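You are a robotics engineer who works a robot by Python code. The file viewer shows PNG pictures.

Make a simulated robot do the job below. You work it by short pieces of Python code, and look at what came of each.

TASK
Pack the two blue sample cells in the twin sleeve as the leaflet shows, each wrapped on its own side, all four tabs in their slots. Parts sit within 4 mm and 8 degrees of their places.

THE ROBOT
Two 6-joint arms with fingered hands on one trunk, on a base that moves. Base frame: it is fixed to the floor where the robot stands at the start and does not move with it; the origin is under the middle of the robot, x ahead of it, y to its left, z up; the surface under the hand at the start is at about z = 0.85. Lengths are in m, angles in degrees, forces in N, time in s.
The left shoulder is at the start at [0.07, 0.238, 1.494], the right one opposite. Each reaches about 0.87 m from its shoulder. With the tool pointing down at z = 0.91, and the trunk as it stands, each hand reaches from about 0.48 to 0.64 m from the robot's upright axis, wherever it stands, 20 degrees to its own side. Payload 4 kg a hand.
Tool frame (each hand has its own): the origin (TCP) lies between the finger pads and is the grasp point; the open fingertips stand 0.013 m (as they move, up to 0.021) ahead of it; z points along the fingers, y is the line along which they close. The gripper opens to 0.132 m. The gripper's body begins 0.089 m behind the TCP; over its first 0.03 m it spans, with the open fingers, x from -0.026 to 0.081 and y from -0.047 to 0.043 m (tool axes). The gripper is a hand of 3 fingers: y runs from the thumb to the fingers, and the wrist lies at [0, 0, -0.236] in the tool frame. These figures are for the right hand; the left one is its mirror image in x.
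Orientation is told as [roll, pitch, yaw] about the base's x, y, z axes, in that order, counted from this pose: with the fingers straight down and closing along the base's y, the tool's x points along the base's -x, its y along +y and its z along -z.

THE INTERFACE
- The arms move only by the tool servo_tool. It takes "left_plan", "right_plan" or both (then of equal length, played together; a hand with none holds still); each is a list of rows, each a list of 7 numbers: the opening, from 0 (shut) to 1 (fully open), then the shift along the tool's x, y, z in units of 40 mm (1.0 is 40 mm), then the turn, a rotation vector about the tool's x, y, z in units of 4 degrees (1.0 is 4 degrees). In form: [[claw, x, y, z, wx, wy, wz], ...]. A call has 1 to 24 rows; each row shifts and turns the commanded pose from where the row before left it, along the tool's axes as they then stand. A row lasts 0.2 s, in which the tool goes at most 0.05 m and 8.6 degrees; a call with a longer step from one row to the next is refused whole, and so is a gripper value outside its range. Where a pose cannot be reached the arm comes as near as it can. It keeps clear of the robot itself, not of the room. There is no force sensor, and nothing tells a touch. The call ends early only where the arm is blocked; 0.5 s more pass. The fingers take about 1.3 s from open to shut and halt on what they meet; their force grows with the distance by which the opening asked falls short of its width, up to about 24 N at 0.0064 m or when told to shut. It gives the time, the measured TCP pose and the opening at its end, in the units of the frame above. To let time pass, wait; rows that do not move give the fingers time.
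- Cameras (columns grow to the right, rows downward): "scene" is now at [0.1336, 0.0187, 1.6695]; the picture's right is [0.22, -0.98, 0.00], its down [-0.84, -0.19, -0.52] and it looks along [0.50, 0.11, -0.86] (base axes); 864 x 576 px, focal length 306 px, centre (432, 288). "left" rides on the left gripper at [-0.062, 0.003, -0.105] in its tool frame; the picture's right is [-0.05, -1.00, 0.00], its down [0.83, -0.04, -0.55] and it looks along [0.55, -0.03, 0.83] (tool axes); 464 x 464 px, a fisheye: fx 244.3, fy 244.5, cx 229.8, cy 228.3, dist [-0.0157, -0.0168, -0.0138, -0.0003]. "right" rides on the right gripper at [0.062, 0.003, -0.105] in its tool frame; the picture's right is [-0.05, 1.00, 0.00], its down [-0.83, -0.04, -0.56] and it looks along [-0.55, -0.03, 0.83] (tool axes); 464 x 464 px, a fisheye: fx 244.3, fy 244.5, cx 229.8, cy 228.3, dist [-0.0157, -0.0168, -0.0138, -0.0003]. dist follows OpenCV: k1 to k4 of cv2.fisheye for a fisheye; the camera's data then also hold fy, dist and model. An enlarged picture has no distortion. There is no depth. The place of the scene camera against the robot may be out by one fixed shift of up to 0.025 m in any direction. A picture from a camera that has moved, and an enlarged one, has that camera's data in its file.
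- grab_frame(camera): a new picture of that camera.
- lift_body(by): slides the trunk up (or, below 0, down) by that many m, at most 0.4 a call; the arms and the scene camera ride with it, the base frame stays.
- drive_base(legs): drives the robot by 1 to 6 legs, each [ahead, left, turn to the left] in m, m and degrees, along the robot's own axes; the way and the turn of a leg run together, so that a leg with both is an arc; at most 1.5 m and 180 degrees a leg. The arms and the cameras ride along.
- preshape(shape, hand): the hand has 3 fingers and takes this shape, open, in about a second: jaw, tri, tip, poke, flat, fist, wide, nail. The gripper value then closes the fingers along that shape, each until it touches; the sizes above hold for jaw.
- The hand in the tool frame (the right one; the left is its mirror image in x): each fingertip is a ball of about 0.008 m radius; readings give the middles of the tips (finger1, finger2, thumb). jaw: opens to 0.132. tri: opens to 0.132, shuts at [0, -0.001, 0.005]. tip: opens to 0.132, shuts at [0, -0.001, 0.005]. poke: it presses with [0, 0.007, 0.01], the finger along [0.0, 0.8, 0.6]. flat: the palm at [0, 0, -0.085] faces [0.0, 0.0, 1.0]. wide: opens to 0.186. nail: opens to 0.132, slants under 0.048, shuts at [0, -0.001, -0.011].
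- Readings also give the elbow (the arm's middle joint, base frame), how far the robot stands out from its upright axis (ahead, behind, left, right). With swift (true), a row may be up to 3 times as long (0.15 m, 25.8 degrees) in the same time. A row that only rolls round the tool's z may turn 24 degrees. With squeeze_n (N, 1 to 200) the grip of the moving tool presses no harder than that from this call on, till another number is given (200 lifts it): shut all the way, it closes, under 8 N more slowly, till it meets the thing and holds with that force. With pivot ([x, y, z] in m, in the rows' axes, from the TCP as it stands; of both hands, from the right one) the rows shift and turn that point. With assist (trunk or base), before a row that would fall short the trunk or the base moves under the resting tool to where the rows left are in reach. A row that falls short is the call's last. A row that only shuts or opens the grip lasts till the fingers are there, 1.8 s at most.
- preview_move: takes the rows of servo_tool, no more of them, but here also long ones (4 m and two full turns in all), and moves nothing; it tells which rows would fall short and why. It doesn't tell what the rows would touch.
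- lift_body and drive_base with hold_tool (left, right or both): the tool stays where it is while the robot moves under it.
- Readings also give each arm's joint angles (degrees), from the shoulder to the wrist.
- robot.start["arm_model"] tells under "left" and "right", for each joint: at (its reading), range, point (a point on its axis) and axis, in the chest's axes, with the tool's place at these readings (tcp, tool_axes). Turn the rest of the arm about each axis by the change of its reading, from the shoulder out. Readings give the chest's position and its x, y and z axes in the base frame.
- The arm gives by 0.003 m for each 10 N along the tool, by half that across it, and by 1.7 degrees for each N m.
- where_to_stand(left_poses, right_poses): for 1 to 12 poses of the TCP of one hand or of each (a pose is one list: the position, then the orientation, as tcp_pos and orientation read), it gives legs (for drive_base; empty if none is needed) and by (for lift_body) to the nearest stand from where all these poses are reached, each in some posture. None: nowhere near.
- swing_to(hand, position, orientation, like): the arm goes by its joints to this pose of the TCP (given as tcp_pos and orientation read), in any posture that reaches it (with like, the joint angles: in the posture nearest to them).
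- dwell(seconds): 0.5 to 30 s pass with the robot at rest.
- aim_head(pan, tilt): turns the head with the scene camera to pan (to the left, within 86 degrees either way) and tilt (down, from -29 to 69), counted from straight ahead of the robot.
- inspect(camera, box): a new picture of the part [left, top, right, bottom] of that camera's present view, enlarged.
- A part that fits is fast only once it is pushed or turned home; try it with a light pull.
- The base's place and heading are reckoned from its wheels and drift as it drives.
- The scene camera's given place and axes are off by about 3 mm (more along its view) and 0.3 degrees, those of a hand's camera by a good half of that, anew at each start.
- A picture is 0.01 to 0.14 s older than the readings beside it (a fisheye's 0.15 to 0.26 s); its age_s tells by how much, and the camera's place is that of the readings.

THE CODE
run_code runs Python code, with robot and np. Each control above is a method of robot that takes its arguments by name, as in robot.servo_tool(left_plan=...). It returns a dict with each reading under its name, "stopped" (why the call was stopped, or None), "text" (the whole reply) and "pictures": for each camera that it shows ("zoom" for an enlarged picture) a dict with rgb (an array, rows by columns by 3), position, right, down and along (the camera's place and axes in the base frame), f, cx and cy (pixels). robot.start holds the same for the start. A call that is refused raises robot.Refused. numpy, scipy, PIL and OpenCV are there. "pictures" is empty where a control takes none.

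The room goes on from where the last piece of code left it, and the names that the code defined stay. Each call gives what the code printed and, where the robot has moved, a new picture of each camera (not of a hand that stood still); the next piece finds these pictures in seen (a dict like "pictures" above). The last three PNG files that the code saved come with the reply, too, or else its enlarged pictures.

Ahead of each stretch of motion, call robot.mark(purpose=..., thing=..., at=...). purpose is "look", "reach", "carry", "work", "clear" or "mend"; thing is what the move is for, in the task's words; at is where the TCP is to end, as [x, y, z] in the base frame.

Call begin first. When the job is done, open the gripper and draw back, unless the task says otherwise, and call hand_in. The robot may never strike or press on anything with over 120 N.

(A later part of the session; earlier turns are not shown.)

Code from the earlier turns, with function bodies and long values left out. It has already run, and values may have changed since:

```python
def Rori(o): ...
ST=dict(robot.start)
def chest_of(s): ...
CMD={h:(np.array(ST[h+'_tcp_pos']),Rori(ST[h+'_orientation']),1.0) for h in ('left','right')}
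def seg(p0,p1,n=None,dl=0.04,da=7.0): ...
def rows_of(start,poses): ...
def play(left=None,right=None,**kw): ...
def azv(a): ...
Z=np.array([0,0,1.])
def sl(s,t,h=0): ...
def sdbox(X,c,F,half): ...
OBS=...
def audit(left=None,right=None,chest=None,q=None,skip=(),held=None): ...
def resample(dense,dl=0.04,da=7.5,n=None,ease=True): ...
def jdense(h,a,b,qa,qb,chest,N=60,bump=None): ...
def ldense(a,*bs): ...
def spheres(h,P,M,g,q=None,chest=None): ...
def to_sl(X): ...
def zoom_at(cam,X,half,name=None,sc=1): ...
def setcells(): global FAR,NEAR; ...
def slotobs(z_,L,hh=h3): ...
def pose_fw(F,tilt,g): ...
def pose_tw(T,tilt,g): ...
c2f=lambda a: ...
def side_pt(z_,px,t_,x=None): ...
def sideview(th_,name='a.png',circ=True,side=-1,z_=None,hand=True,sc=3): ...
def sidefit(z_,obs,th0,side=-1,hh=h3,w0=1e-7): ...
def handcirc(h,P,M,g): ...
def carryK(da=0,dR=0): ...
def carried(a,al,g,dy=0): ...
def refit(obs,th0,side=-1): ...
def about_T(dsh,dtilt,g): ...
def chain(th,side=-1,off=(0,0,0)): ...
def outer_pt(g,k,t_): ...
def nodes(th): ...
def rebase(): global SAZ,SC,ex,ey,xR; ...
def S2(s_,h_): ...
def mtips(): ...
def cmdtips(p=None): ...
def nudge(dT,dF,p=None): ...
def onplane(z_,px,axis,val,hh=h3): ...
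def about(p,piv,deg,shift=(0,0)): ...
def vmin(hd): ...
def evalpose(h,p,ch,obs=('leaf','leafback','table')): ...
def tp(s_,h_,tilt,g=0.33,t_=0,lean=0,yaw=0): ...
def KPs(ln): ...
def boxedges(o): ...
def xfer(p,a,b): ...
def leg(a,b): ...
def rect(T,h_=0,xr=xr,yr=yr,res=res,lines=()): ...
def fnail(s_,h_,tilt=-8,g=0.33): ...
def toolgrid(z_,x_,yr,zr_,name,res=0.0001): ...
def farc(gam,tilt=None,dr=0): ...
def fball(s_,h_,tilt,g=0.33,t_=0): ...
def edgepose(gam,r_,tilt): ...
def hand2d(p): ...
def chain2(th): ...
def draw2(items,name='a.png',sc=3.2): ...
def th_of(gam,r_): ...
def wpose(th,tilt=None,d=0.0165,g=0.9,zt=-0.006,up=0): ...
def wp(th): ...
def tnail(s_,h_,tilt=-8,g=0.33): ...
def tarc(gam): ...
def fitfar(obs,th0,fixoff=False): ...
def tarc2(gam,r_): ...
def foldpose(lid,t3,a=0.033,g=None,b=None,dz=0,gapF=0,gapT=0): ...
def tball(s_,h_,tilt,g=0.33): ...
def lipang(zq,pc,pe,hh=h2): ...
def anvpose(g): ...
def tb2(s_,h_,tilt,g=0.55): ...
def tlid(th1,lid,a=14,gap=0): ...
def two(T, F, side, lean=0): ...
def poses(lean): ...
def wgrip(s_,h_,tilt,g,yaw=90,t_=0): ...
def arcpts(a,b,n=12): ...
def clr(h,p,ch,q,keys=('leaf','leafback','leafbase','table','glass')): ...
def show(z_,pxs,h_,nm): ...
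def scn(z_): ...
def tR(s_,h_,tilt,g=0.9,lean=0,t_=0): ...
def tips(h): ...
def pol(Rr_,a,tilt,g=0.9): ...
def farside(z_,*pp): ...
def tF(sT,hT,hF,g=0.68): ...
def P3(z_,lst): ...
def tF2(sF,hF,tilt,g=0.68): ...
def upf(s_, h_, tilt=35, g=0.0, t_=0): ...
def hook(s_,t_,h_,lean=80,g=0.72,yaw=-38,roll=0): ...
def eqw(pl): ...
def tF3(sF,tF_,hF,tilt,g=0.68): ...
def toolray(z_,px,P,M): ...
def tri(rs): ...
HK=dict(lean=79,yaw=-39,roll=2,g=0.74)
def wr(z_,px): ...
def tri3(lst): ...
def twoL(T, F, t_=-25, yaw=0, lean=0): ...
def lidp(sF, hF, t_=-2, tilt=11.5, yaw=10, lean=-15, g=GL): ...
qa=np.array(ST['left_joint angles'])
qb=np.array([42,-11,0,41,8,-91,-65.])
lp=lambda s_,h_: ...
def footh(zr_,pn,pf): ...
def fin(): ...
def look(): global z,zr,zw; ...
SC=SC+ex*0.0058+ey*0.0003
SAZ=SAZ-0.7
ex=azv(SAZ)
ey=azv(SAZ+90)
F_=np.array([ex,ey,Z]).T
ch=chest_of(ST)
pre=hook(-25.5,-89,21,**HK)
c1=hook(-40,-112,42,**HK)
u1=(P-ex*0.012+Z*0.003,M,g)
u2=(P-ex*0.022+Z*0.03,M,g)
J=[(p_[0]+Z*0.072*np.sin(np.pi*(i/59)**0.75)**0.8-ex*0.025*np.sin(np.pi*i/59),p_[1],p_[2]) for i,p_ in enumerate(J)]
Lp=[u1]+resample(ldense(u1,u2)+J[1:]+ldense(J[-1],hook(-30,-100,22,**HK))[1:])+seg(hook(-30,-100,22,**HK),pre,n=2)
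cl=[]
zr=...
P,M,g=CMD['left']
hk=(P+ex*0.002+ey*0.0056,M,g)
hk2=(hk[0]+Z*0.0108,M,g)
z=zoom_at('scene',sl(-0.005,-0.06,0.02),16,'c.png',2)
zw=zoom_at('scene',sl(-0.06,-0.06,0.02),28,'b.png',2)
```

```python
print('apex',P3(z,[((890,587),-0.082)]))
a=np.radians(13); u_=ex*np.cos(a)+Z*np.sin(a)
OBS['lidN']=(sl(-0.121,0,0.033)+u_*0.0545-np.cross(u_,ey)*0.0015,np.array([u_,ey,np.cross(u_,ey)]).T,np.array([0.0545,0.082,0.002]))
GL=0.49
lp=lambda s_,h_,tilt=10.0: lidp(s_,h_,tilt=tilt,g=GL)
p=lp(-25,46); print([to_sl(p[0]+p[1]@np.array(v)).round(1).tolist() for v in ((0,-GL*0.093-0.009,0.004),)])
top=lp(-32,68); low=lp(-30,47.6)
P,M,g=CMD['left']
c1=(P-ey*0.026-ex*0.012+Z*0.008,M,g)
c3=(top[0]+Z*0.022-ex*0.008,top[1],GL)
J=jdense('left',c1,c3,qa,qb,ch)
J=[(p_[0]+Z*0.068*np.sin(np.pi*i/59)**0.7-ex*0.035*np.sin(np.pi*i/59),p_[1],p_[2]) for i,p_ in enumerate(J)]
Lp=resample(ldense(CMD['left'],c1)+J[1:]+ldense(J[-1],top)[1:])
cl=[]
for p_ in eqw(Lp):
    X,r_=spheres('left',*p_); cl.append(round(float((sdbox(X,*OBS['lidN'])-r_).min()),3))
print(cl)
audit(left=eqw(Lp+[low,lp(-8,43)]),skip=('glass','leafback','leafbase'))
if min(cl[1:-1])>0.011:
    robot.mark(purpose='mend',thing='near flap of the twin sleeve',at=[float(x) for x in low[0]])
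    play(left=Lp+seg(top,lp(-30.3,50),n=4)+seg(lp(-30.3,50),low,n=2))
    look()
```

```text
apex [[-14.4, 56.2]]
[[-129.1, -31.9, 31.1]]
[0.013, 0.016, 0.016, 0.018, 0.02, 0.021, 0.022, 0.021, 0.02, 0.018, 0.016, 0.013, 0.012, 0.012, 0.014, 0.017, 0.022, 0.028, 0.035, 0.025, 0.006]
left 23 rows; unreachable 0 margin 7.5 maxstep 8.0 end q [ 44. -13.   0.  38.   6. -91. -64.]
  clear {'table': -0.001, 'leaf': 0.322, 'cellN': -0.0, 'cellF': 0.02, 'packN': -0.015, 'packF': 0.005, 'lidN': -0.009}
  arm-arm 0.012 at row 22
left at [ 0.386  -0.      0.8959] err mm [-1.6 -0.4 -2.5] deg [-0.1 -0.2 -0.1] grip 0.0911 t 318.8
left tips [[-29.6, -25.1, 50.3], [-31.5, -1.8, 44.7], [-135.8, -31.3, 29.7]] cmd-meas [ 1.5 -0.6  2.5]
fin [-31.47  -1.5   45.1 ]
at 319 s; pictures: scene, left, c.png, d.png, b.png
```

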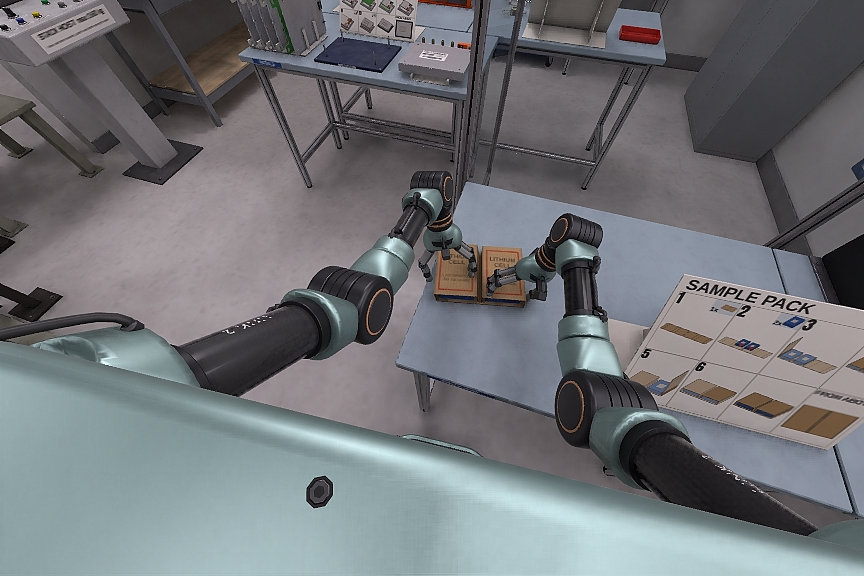

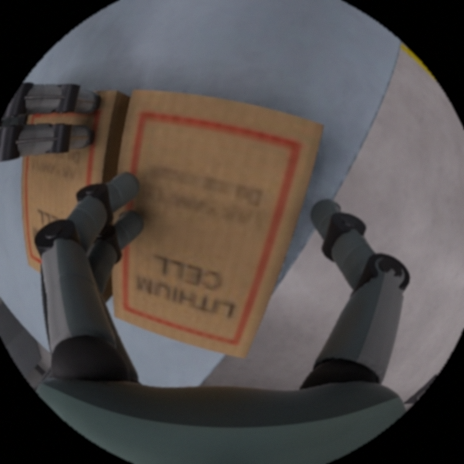

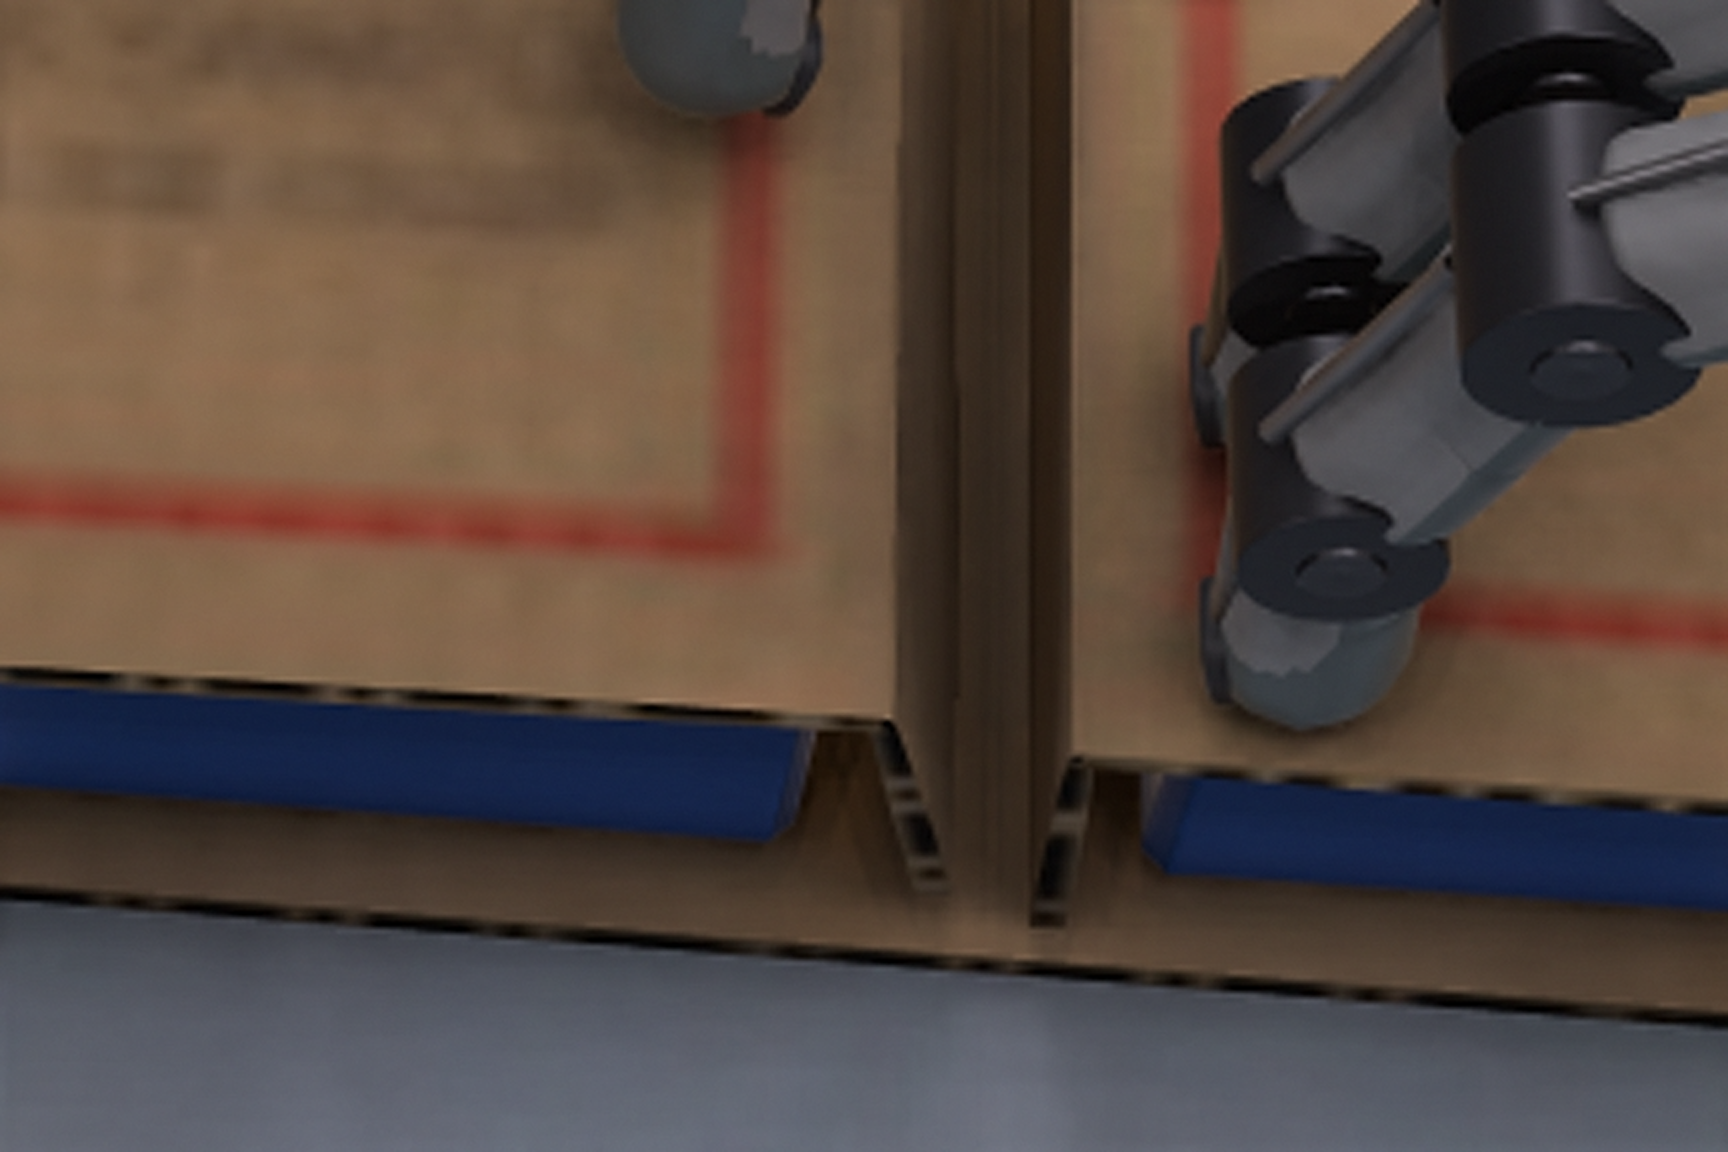

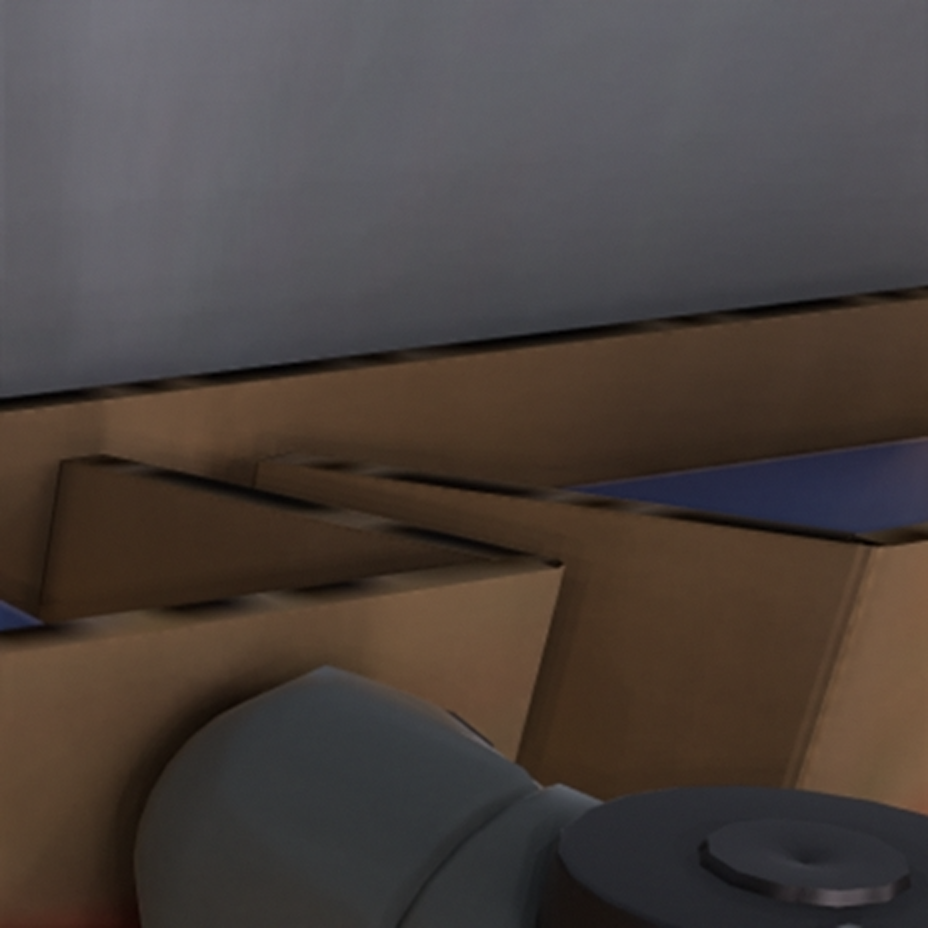

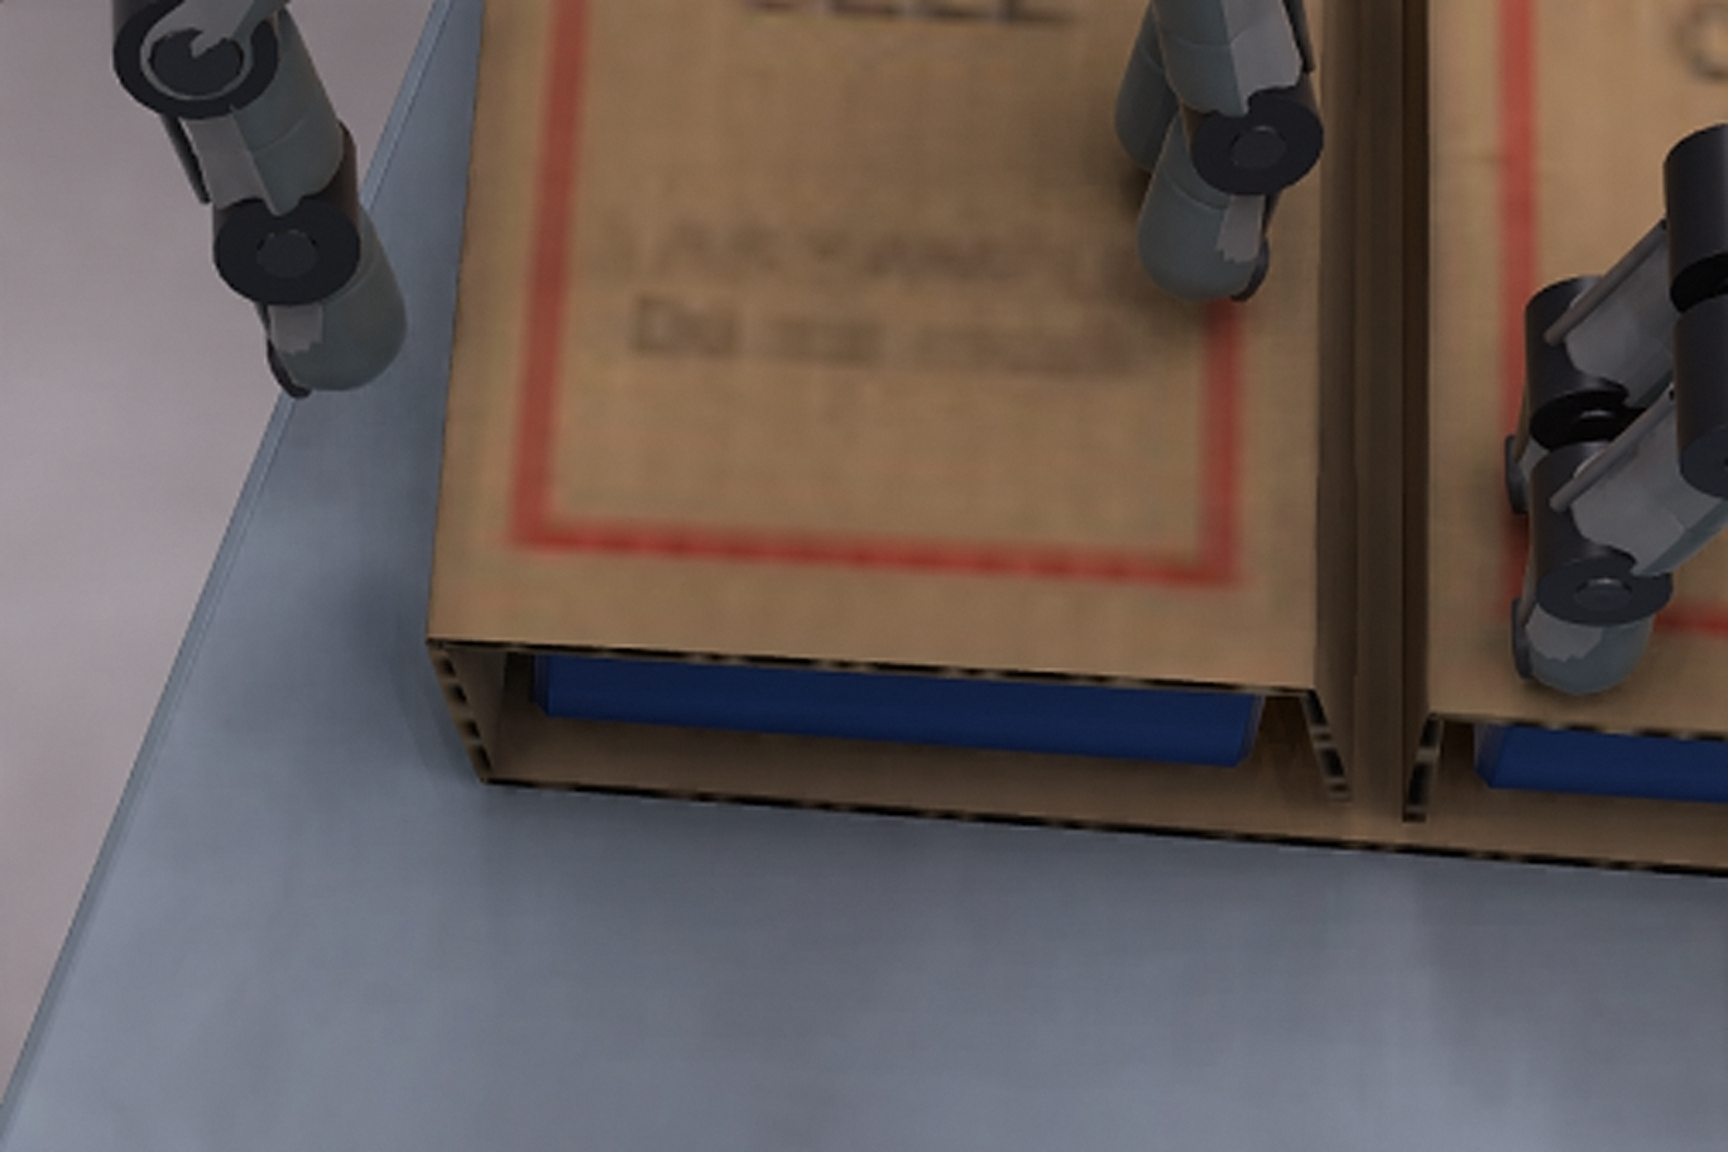

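```python
s0=robot.start; p0=s0['pictures']['left']; P0=np.array(s0['left_tcp_pos']); M0=Rori(s0['left_orientation'])
camR=lambda p: np.array([p['right'],p['down'],p['along']]).T
MNT=(M0.T@(np.array(p0['position'])-P0),M0.T@camR(p0)); print(MNT[0])
def settled():
    p=robot.grab_frame(camera='left')['pictures']['left']; M=camR(p)@MNT[1].T; U,_,V=np.linalg.svd(M); M=U@V; P=np.array(p['position'])-M@MNT[0]
    f=to_sl(P+M@np.array([0.012*(1 if M[2,0]<0 else -1),GL*0.093+0.0085,0.005])).round(2)
    print('settled fin',f,'cmd-meas',(((CMD['left'][0]-P)@F_)*1000).round(1)); return f
settled()
z=zoom_at('scene',sl(-0.003,-0.05,0.005),10,'c.png',2)
```

```text
[-0.0623  0.0034 -0.1064]
settled fin [-29.18  -1.74  45.43] cmd-meas [-0.8 -0.3  2.2]
at 319 s; pictures: c.png
```

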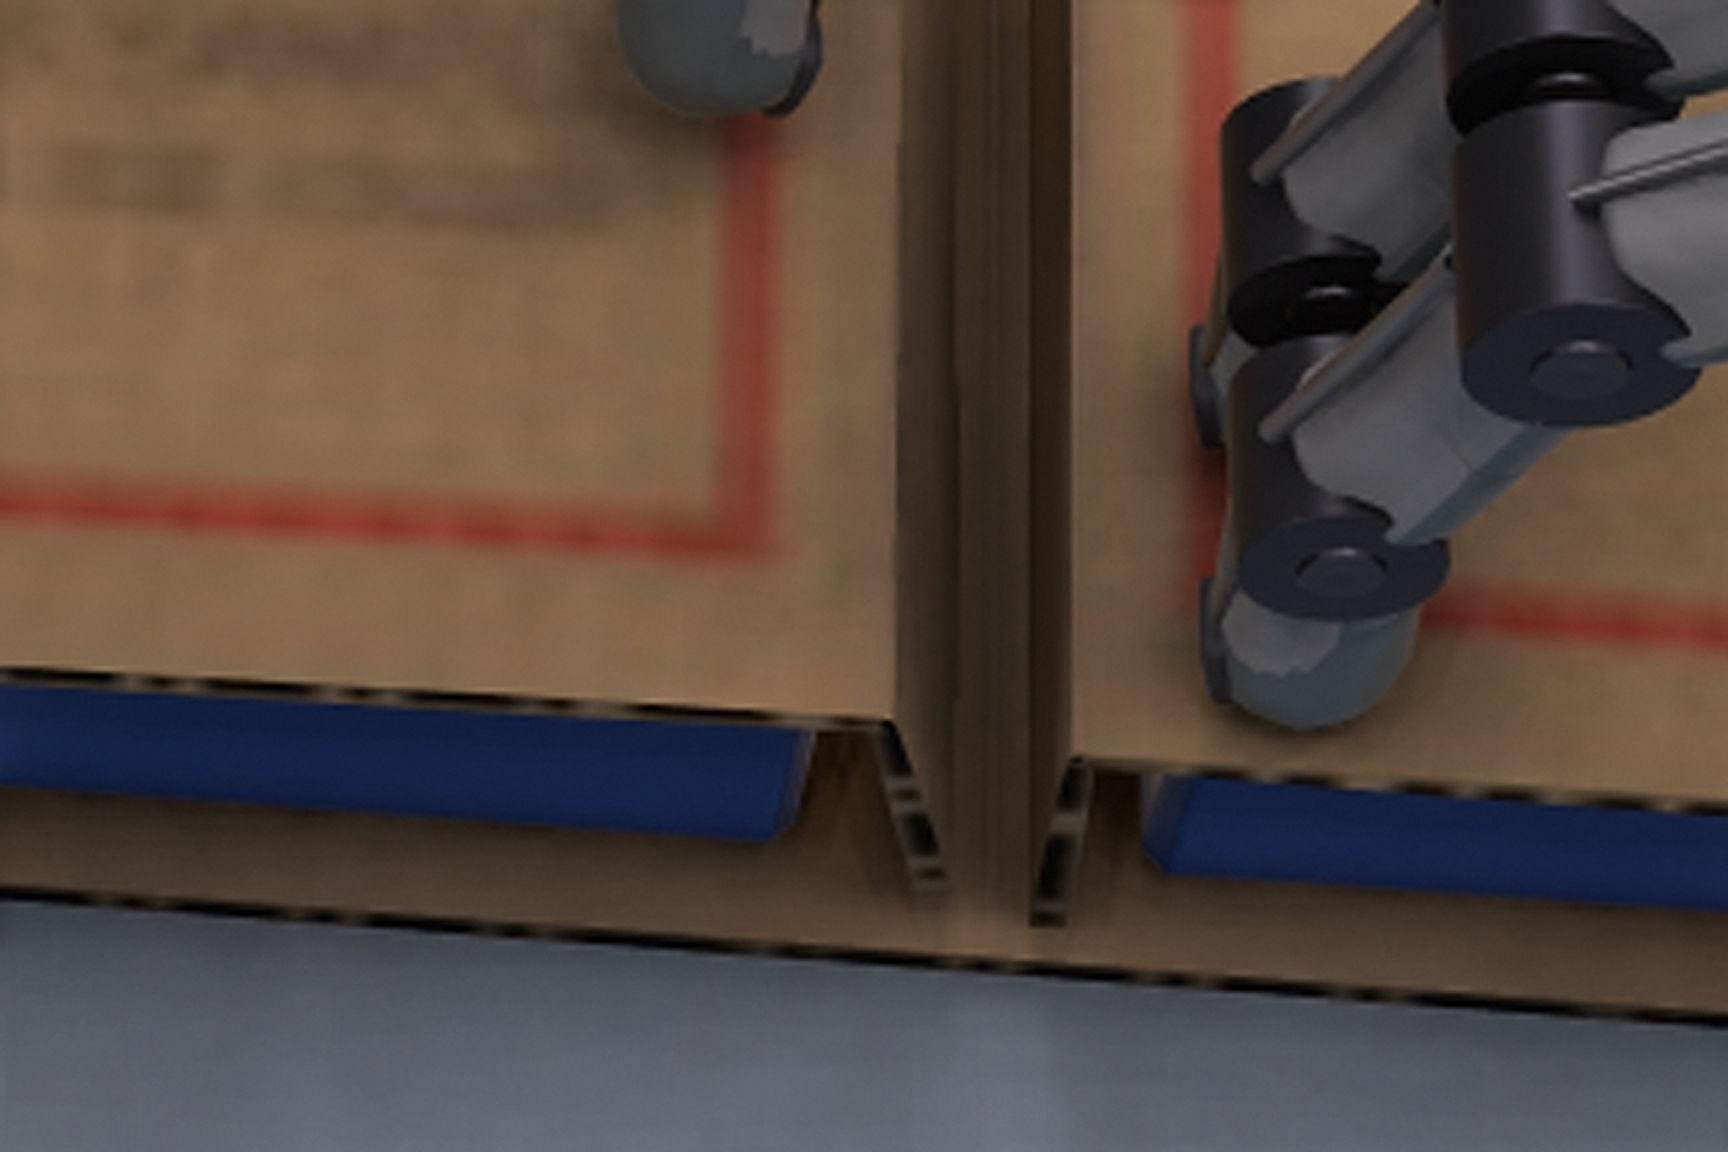

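```python
p1=lp(-30,45.3); p=lp(-24.5,45.3)
robot.mark(purpose='work',thing='near flap of the twin sleeve',at=[float(x) for x in p[0]])
play(left=seg(CMD['left'],p1,n=2)+seg(p1,p,n=3))
look()
```

```text
left at [0.3922 0.0028 0.8962] err mm [ 0.3 -0.9  0.1] deg [-0.2 -0.3 -0.1] grip 0.0911 t 320.1
left tips [[-22.9, -26.6, 50.6], [-25.7, -3.1, 44.5], [-129.2, -32.8, 30.1]] cmd-meas [ 0.4  0.9 -0.1]
fin [-24.83  -2.99  45.38]
at 320 s; pictures: scene, left, c.png, d.png, b.png
```

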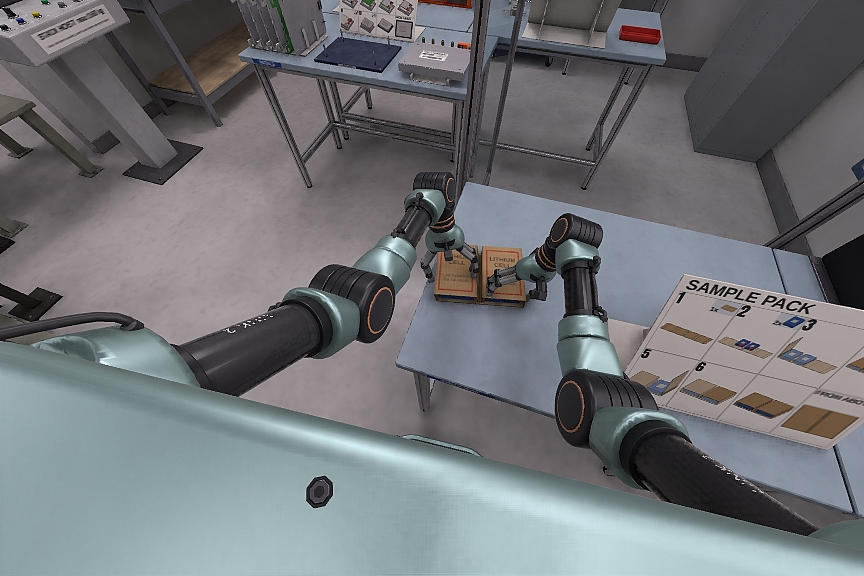

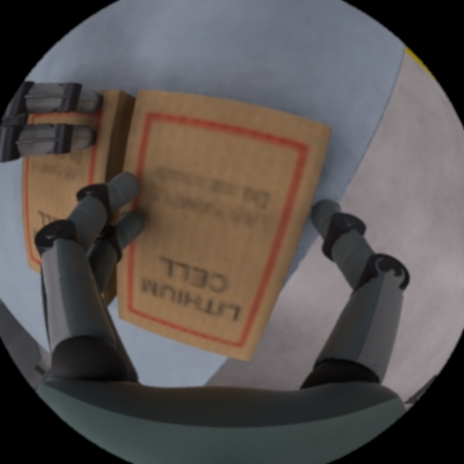

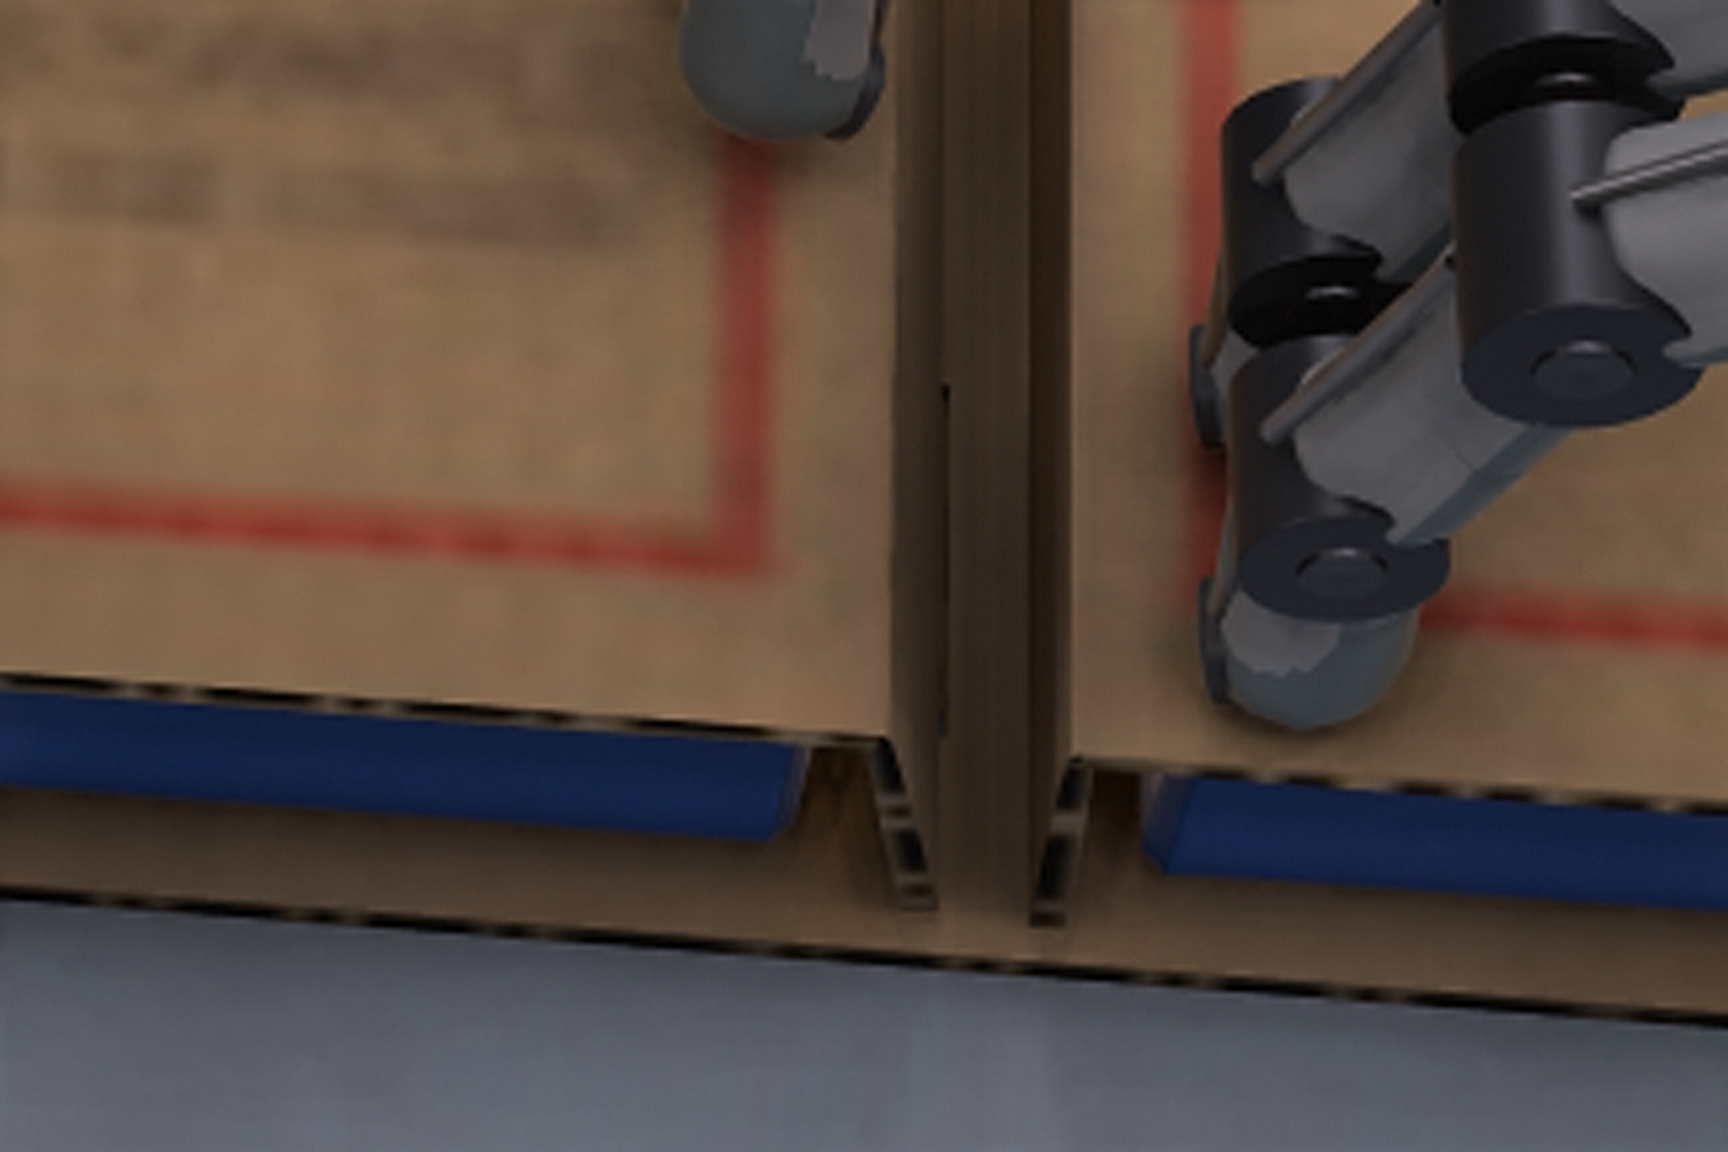

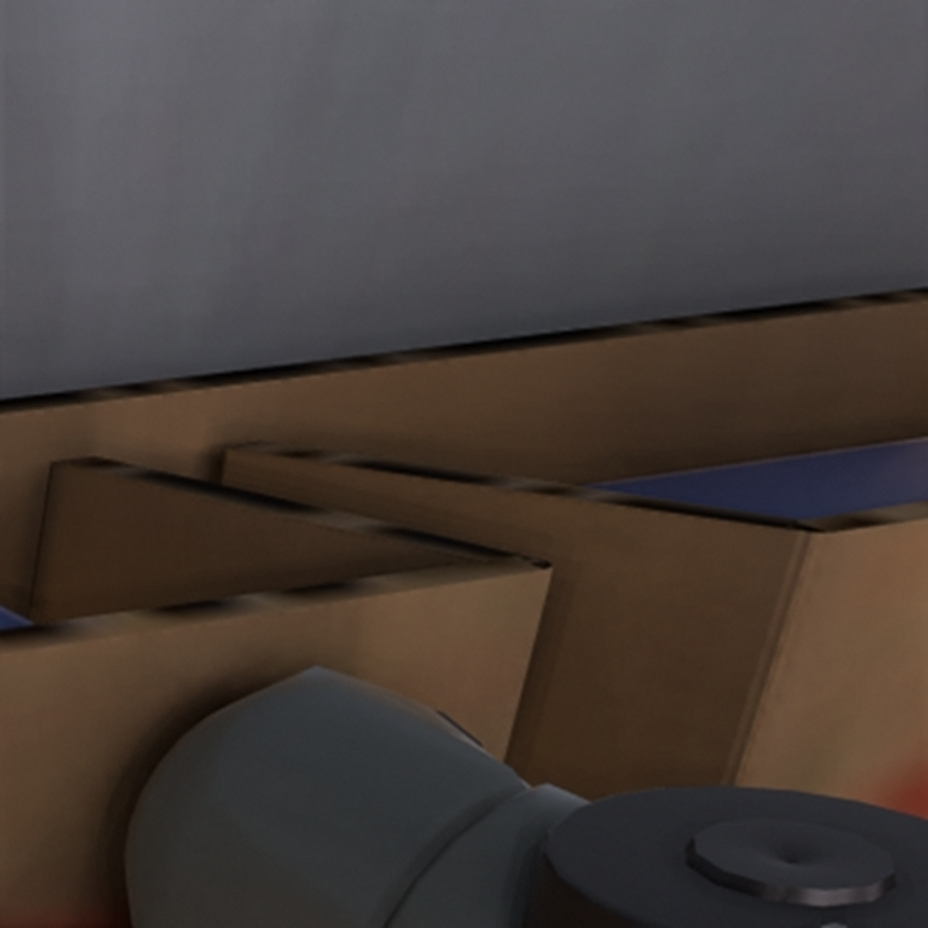

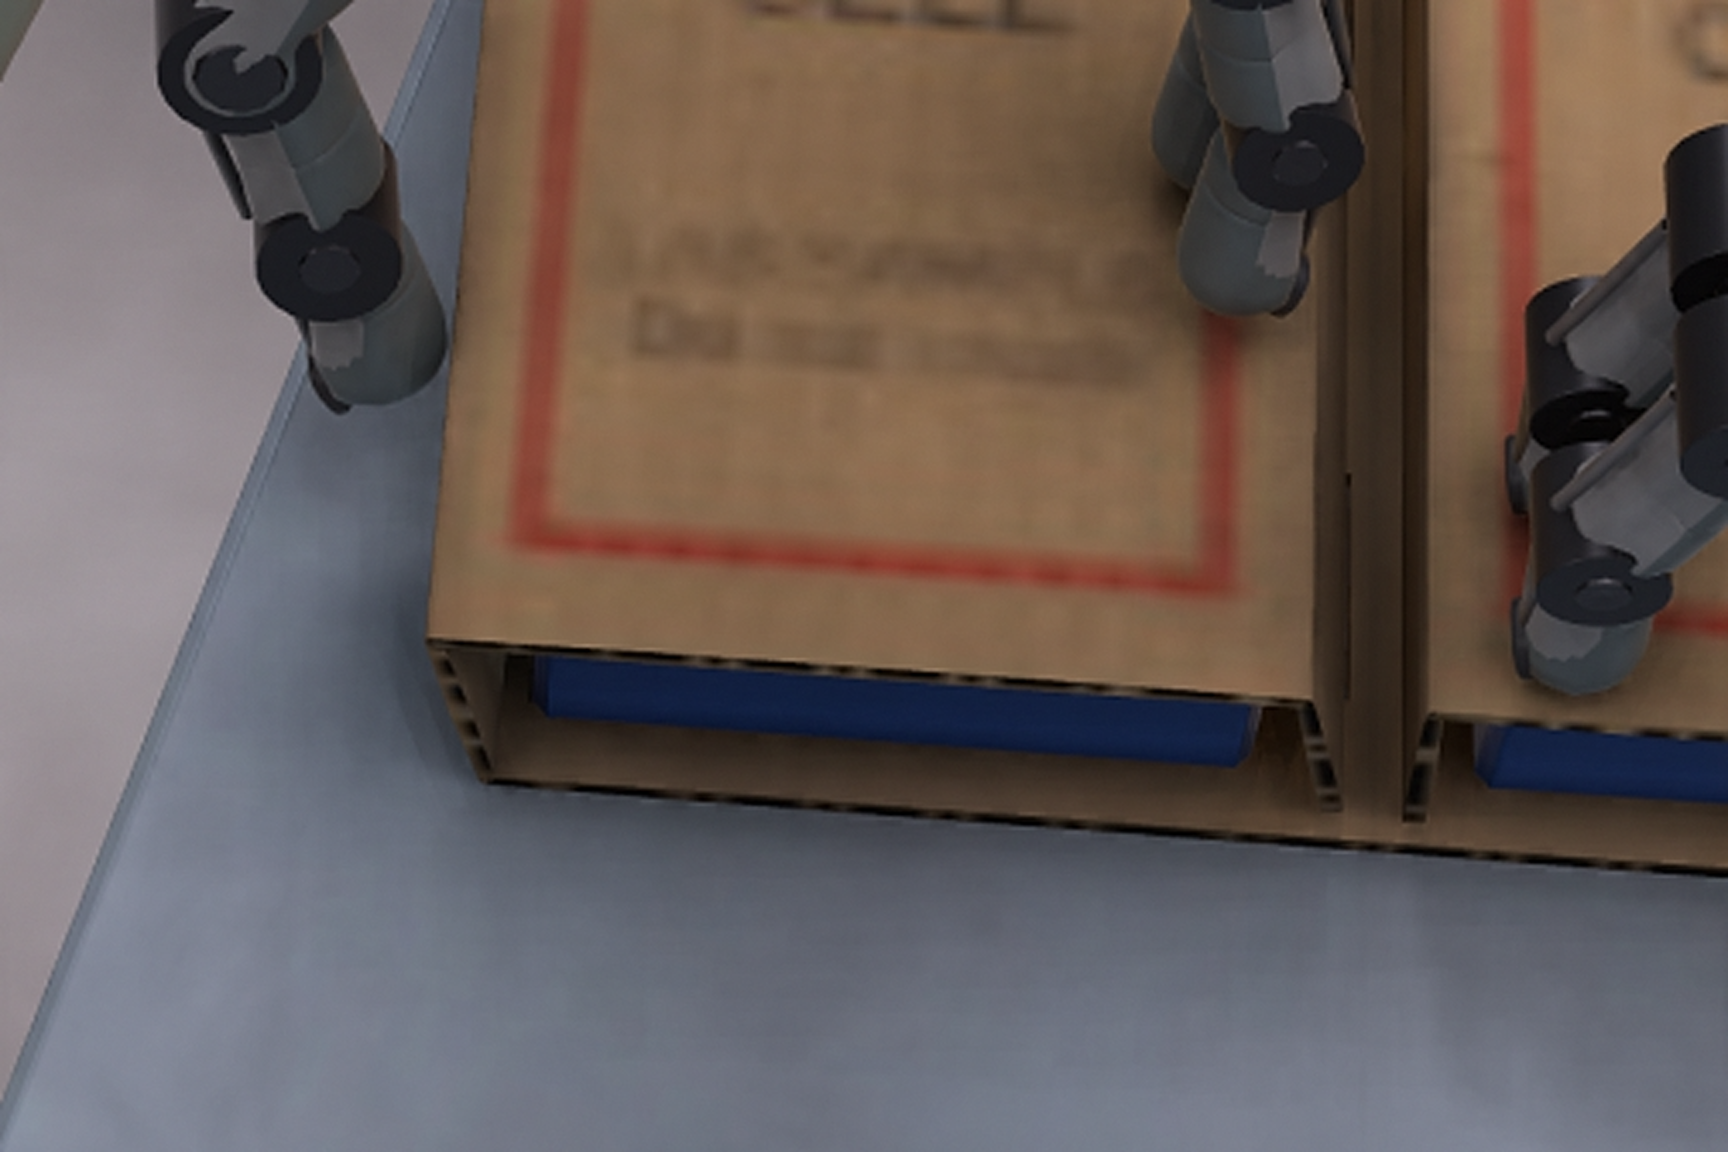

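```python
def look():
    global z,zr,zw
    tips('left')
    z=zoom_at('scene',sl(-0.005,-0.06,0.02),16,'c.png',2)
    zw=zoom_at('scene',sl(-0.06,-0.06,0.02),28,'b.png',2)
p=lp(-18,45.55)
robot.mark(purpose='work',thing='near wall of the twin sleeve',at=[float(x) for x in p[0]])
play(left=seg(CMD['left'],p,n=4))
look()
```

```text
left at [0.395  0.0079 0.8949] err mm [-2.1  0.2 -1.4] deg [-0.3 -0.2 -0.1] grip 0.091 t 321.4
left tips [[-17.6, -24.2, 49.2], [-19.6, -0.2, 44.0], [-126.3, -30.6, 29.1]] cmd-meas [ 1.6 -1.5  1.4]
at 321 s; pictures: scene, left, c.png, b.png
```

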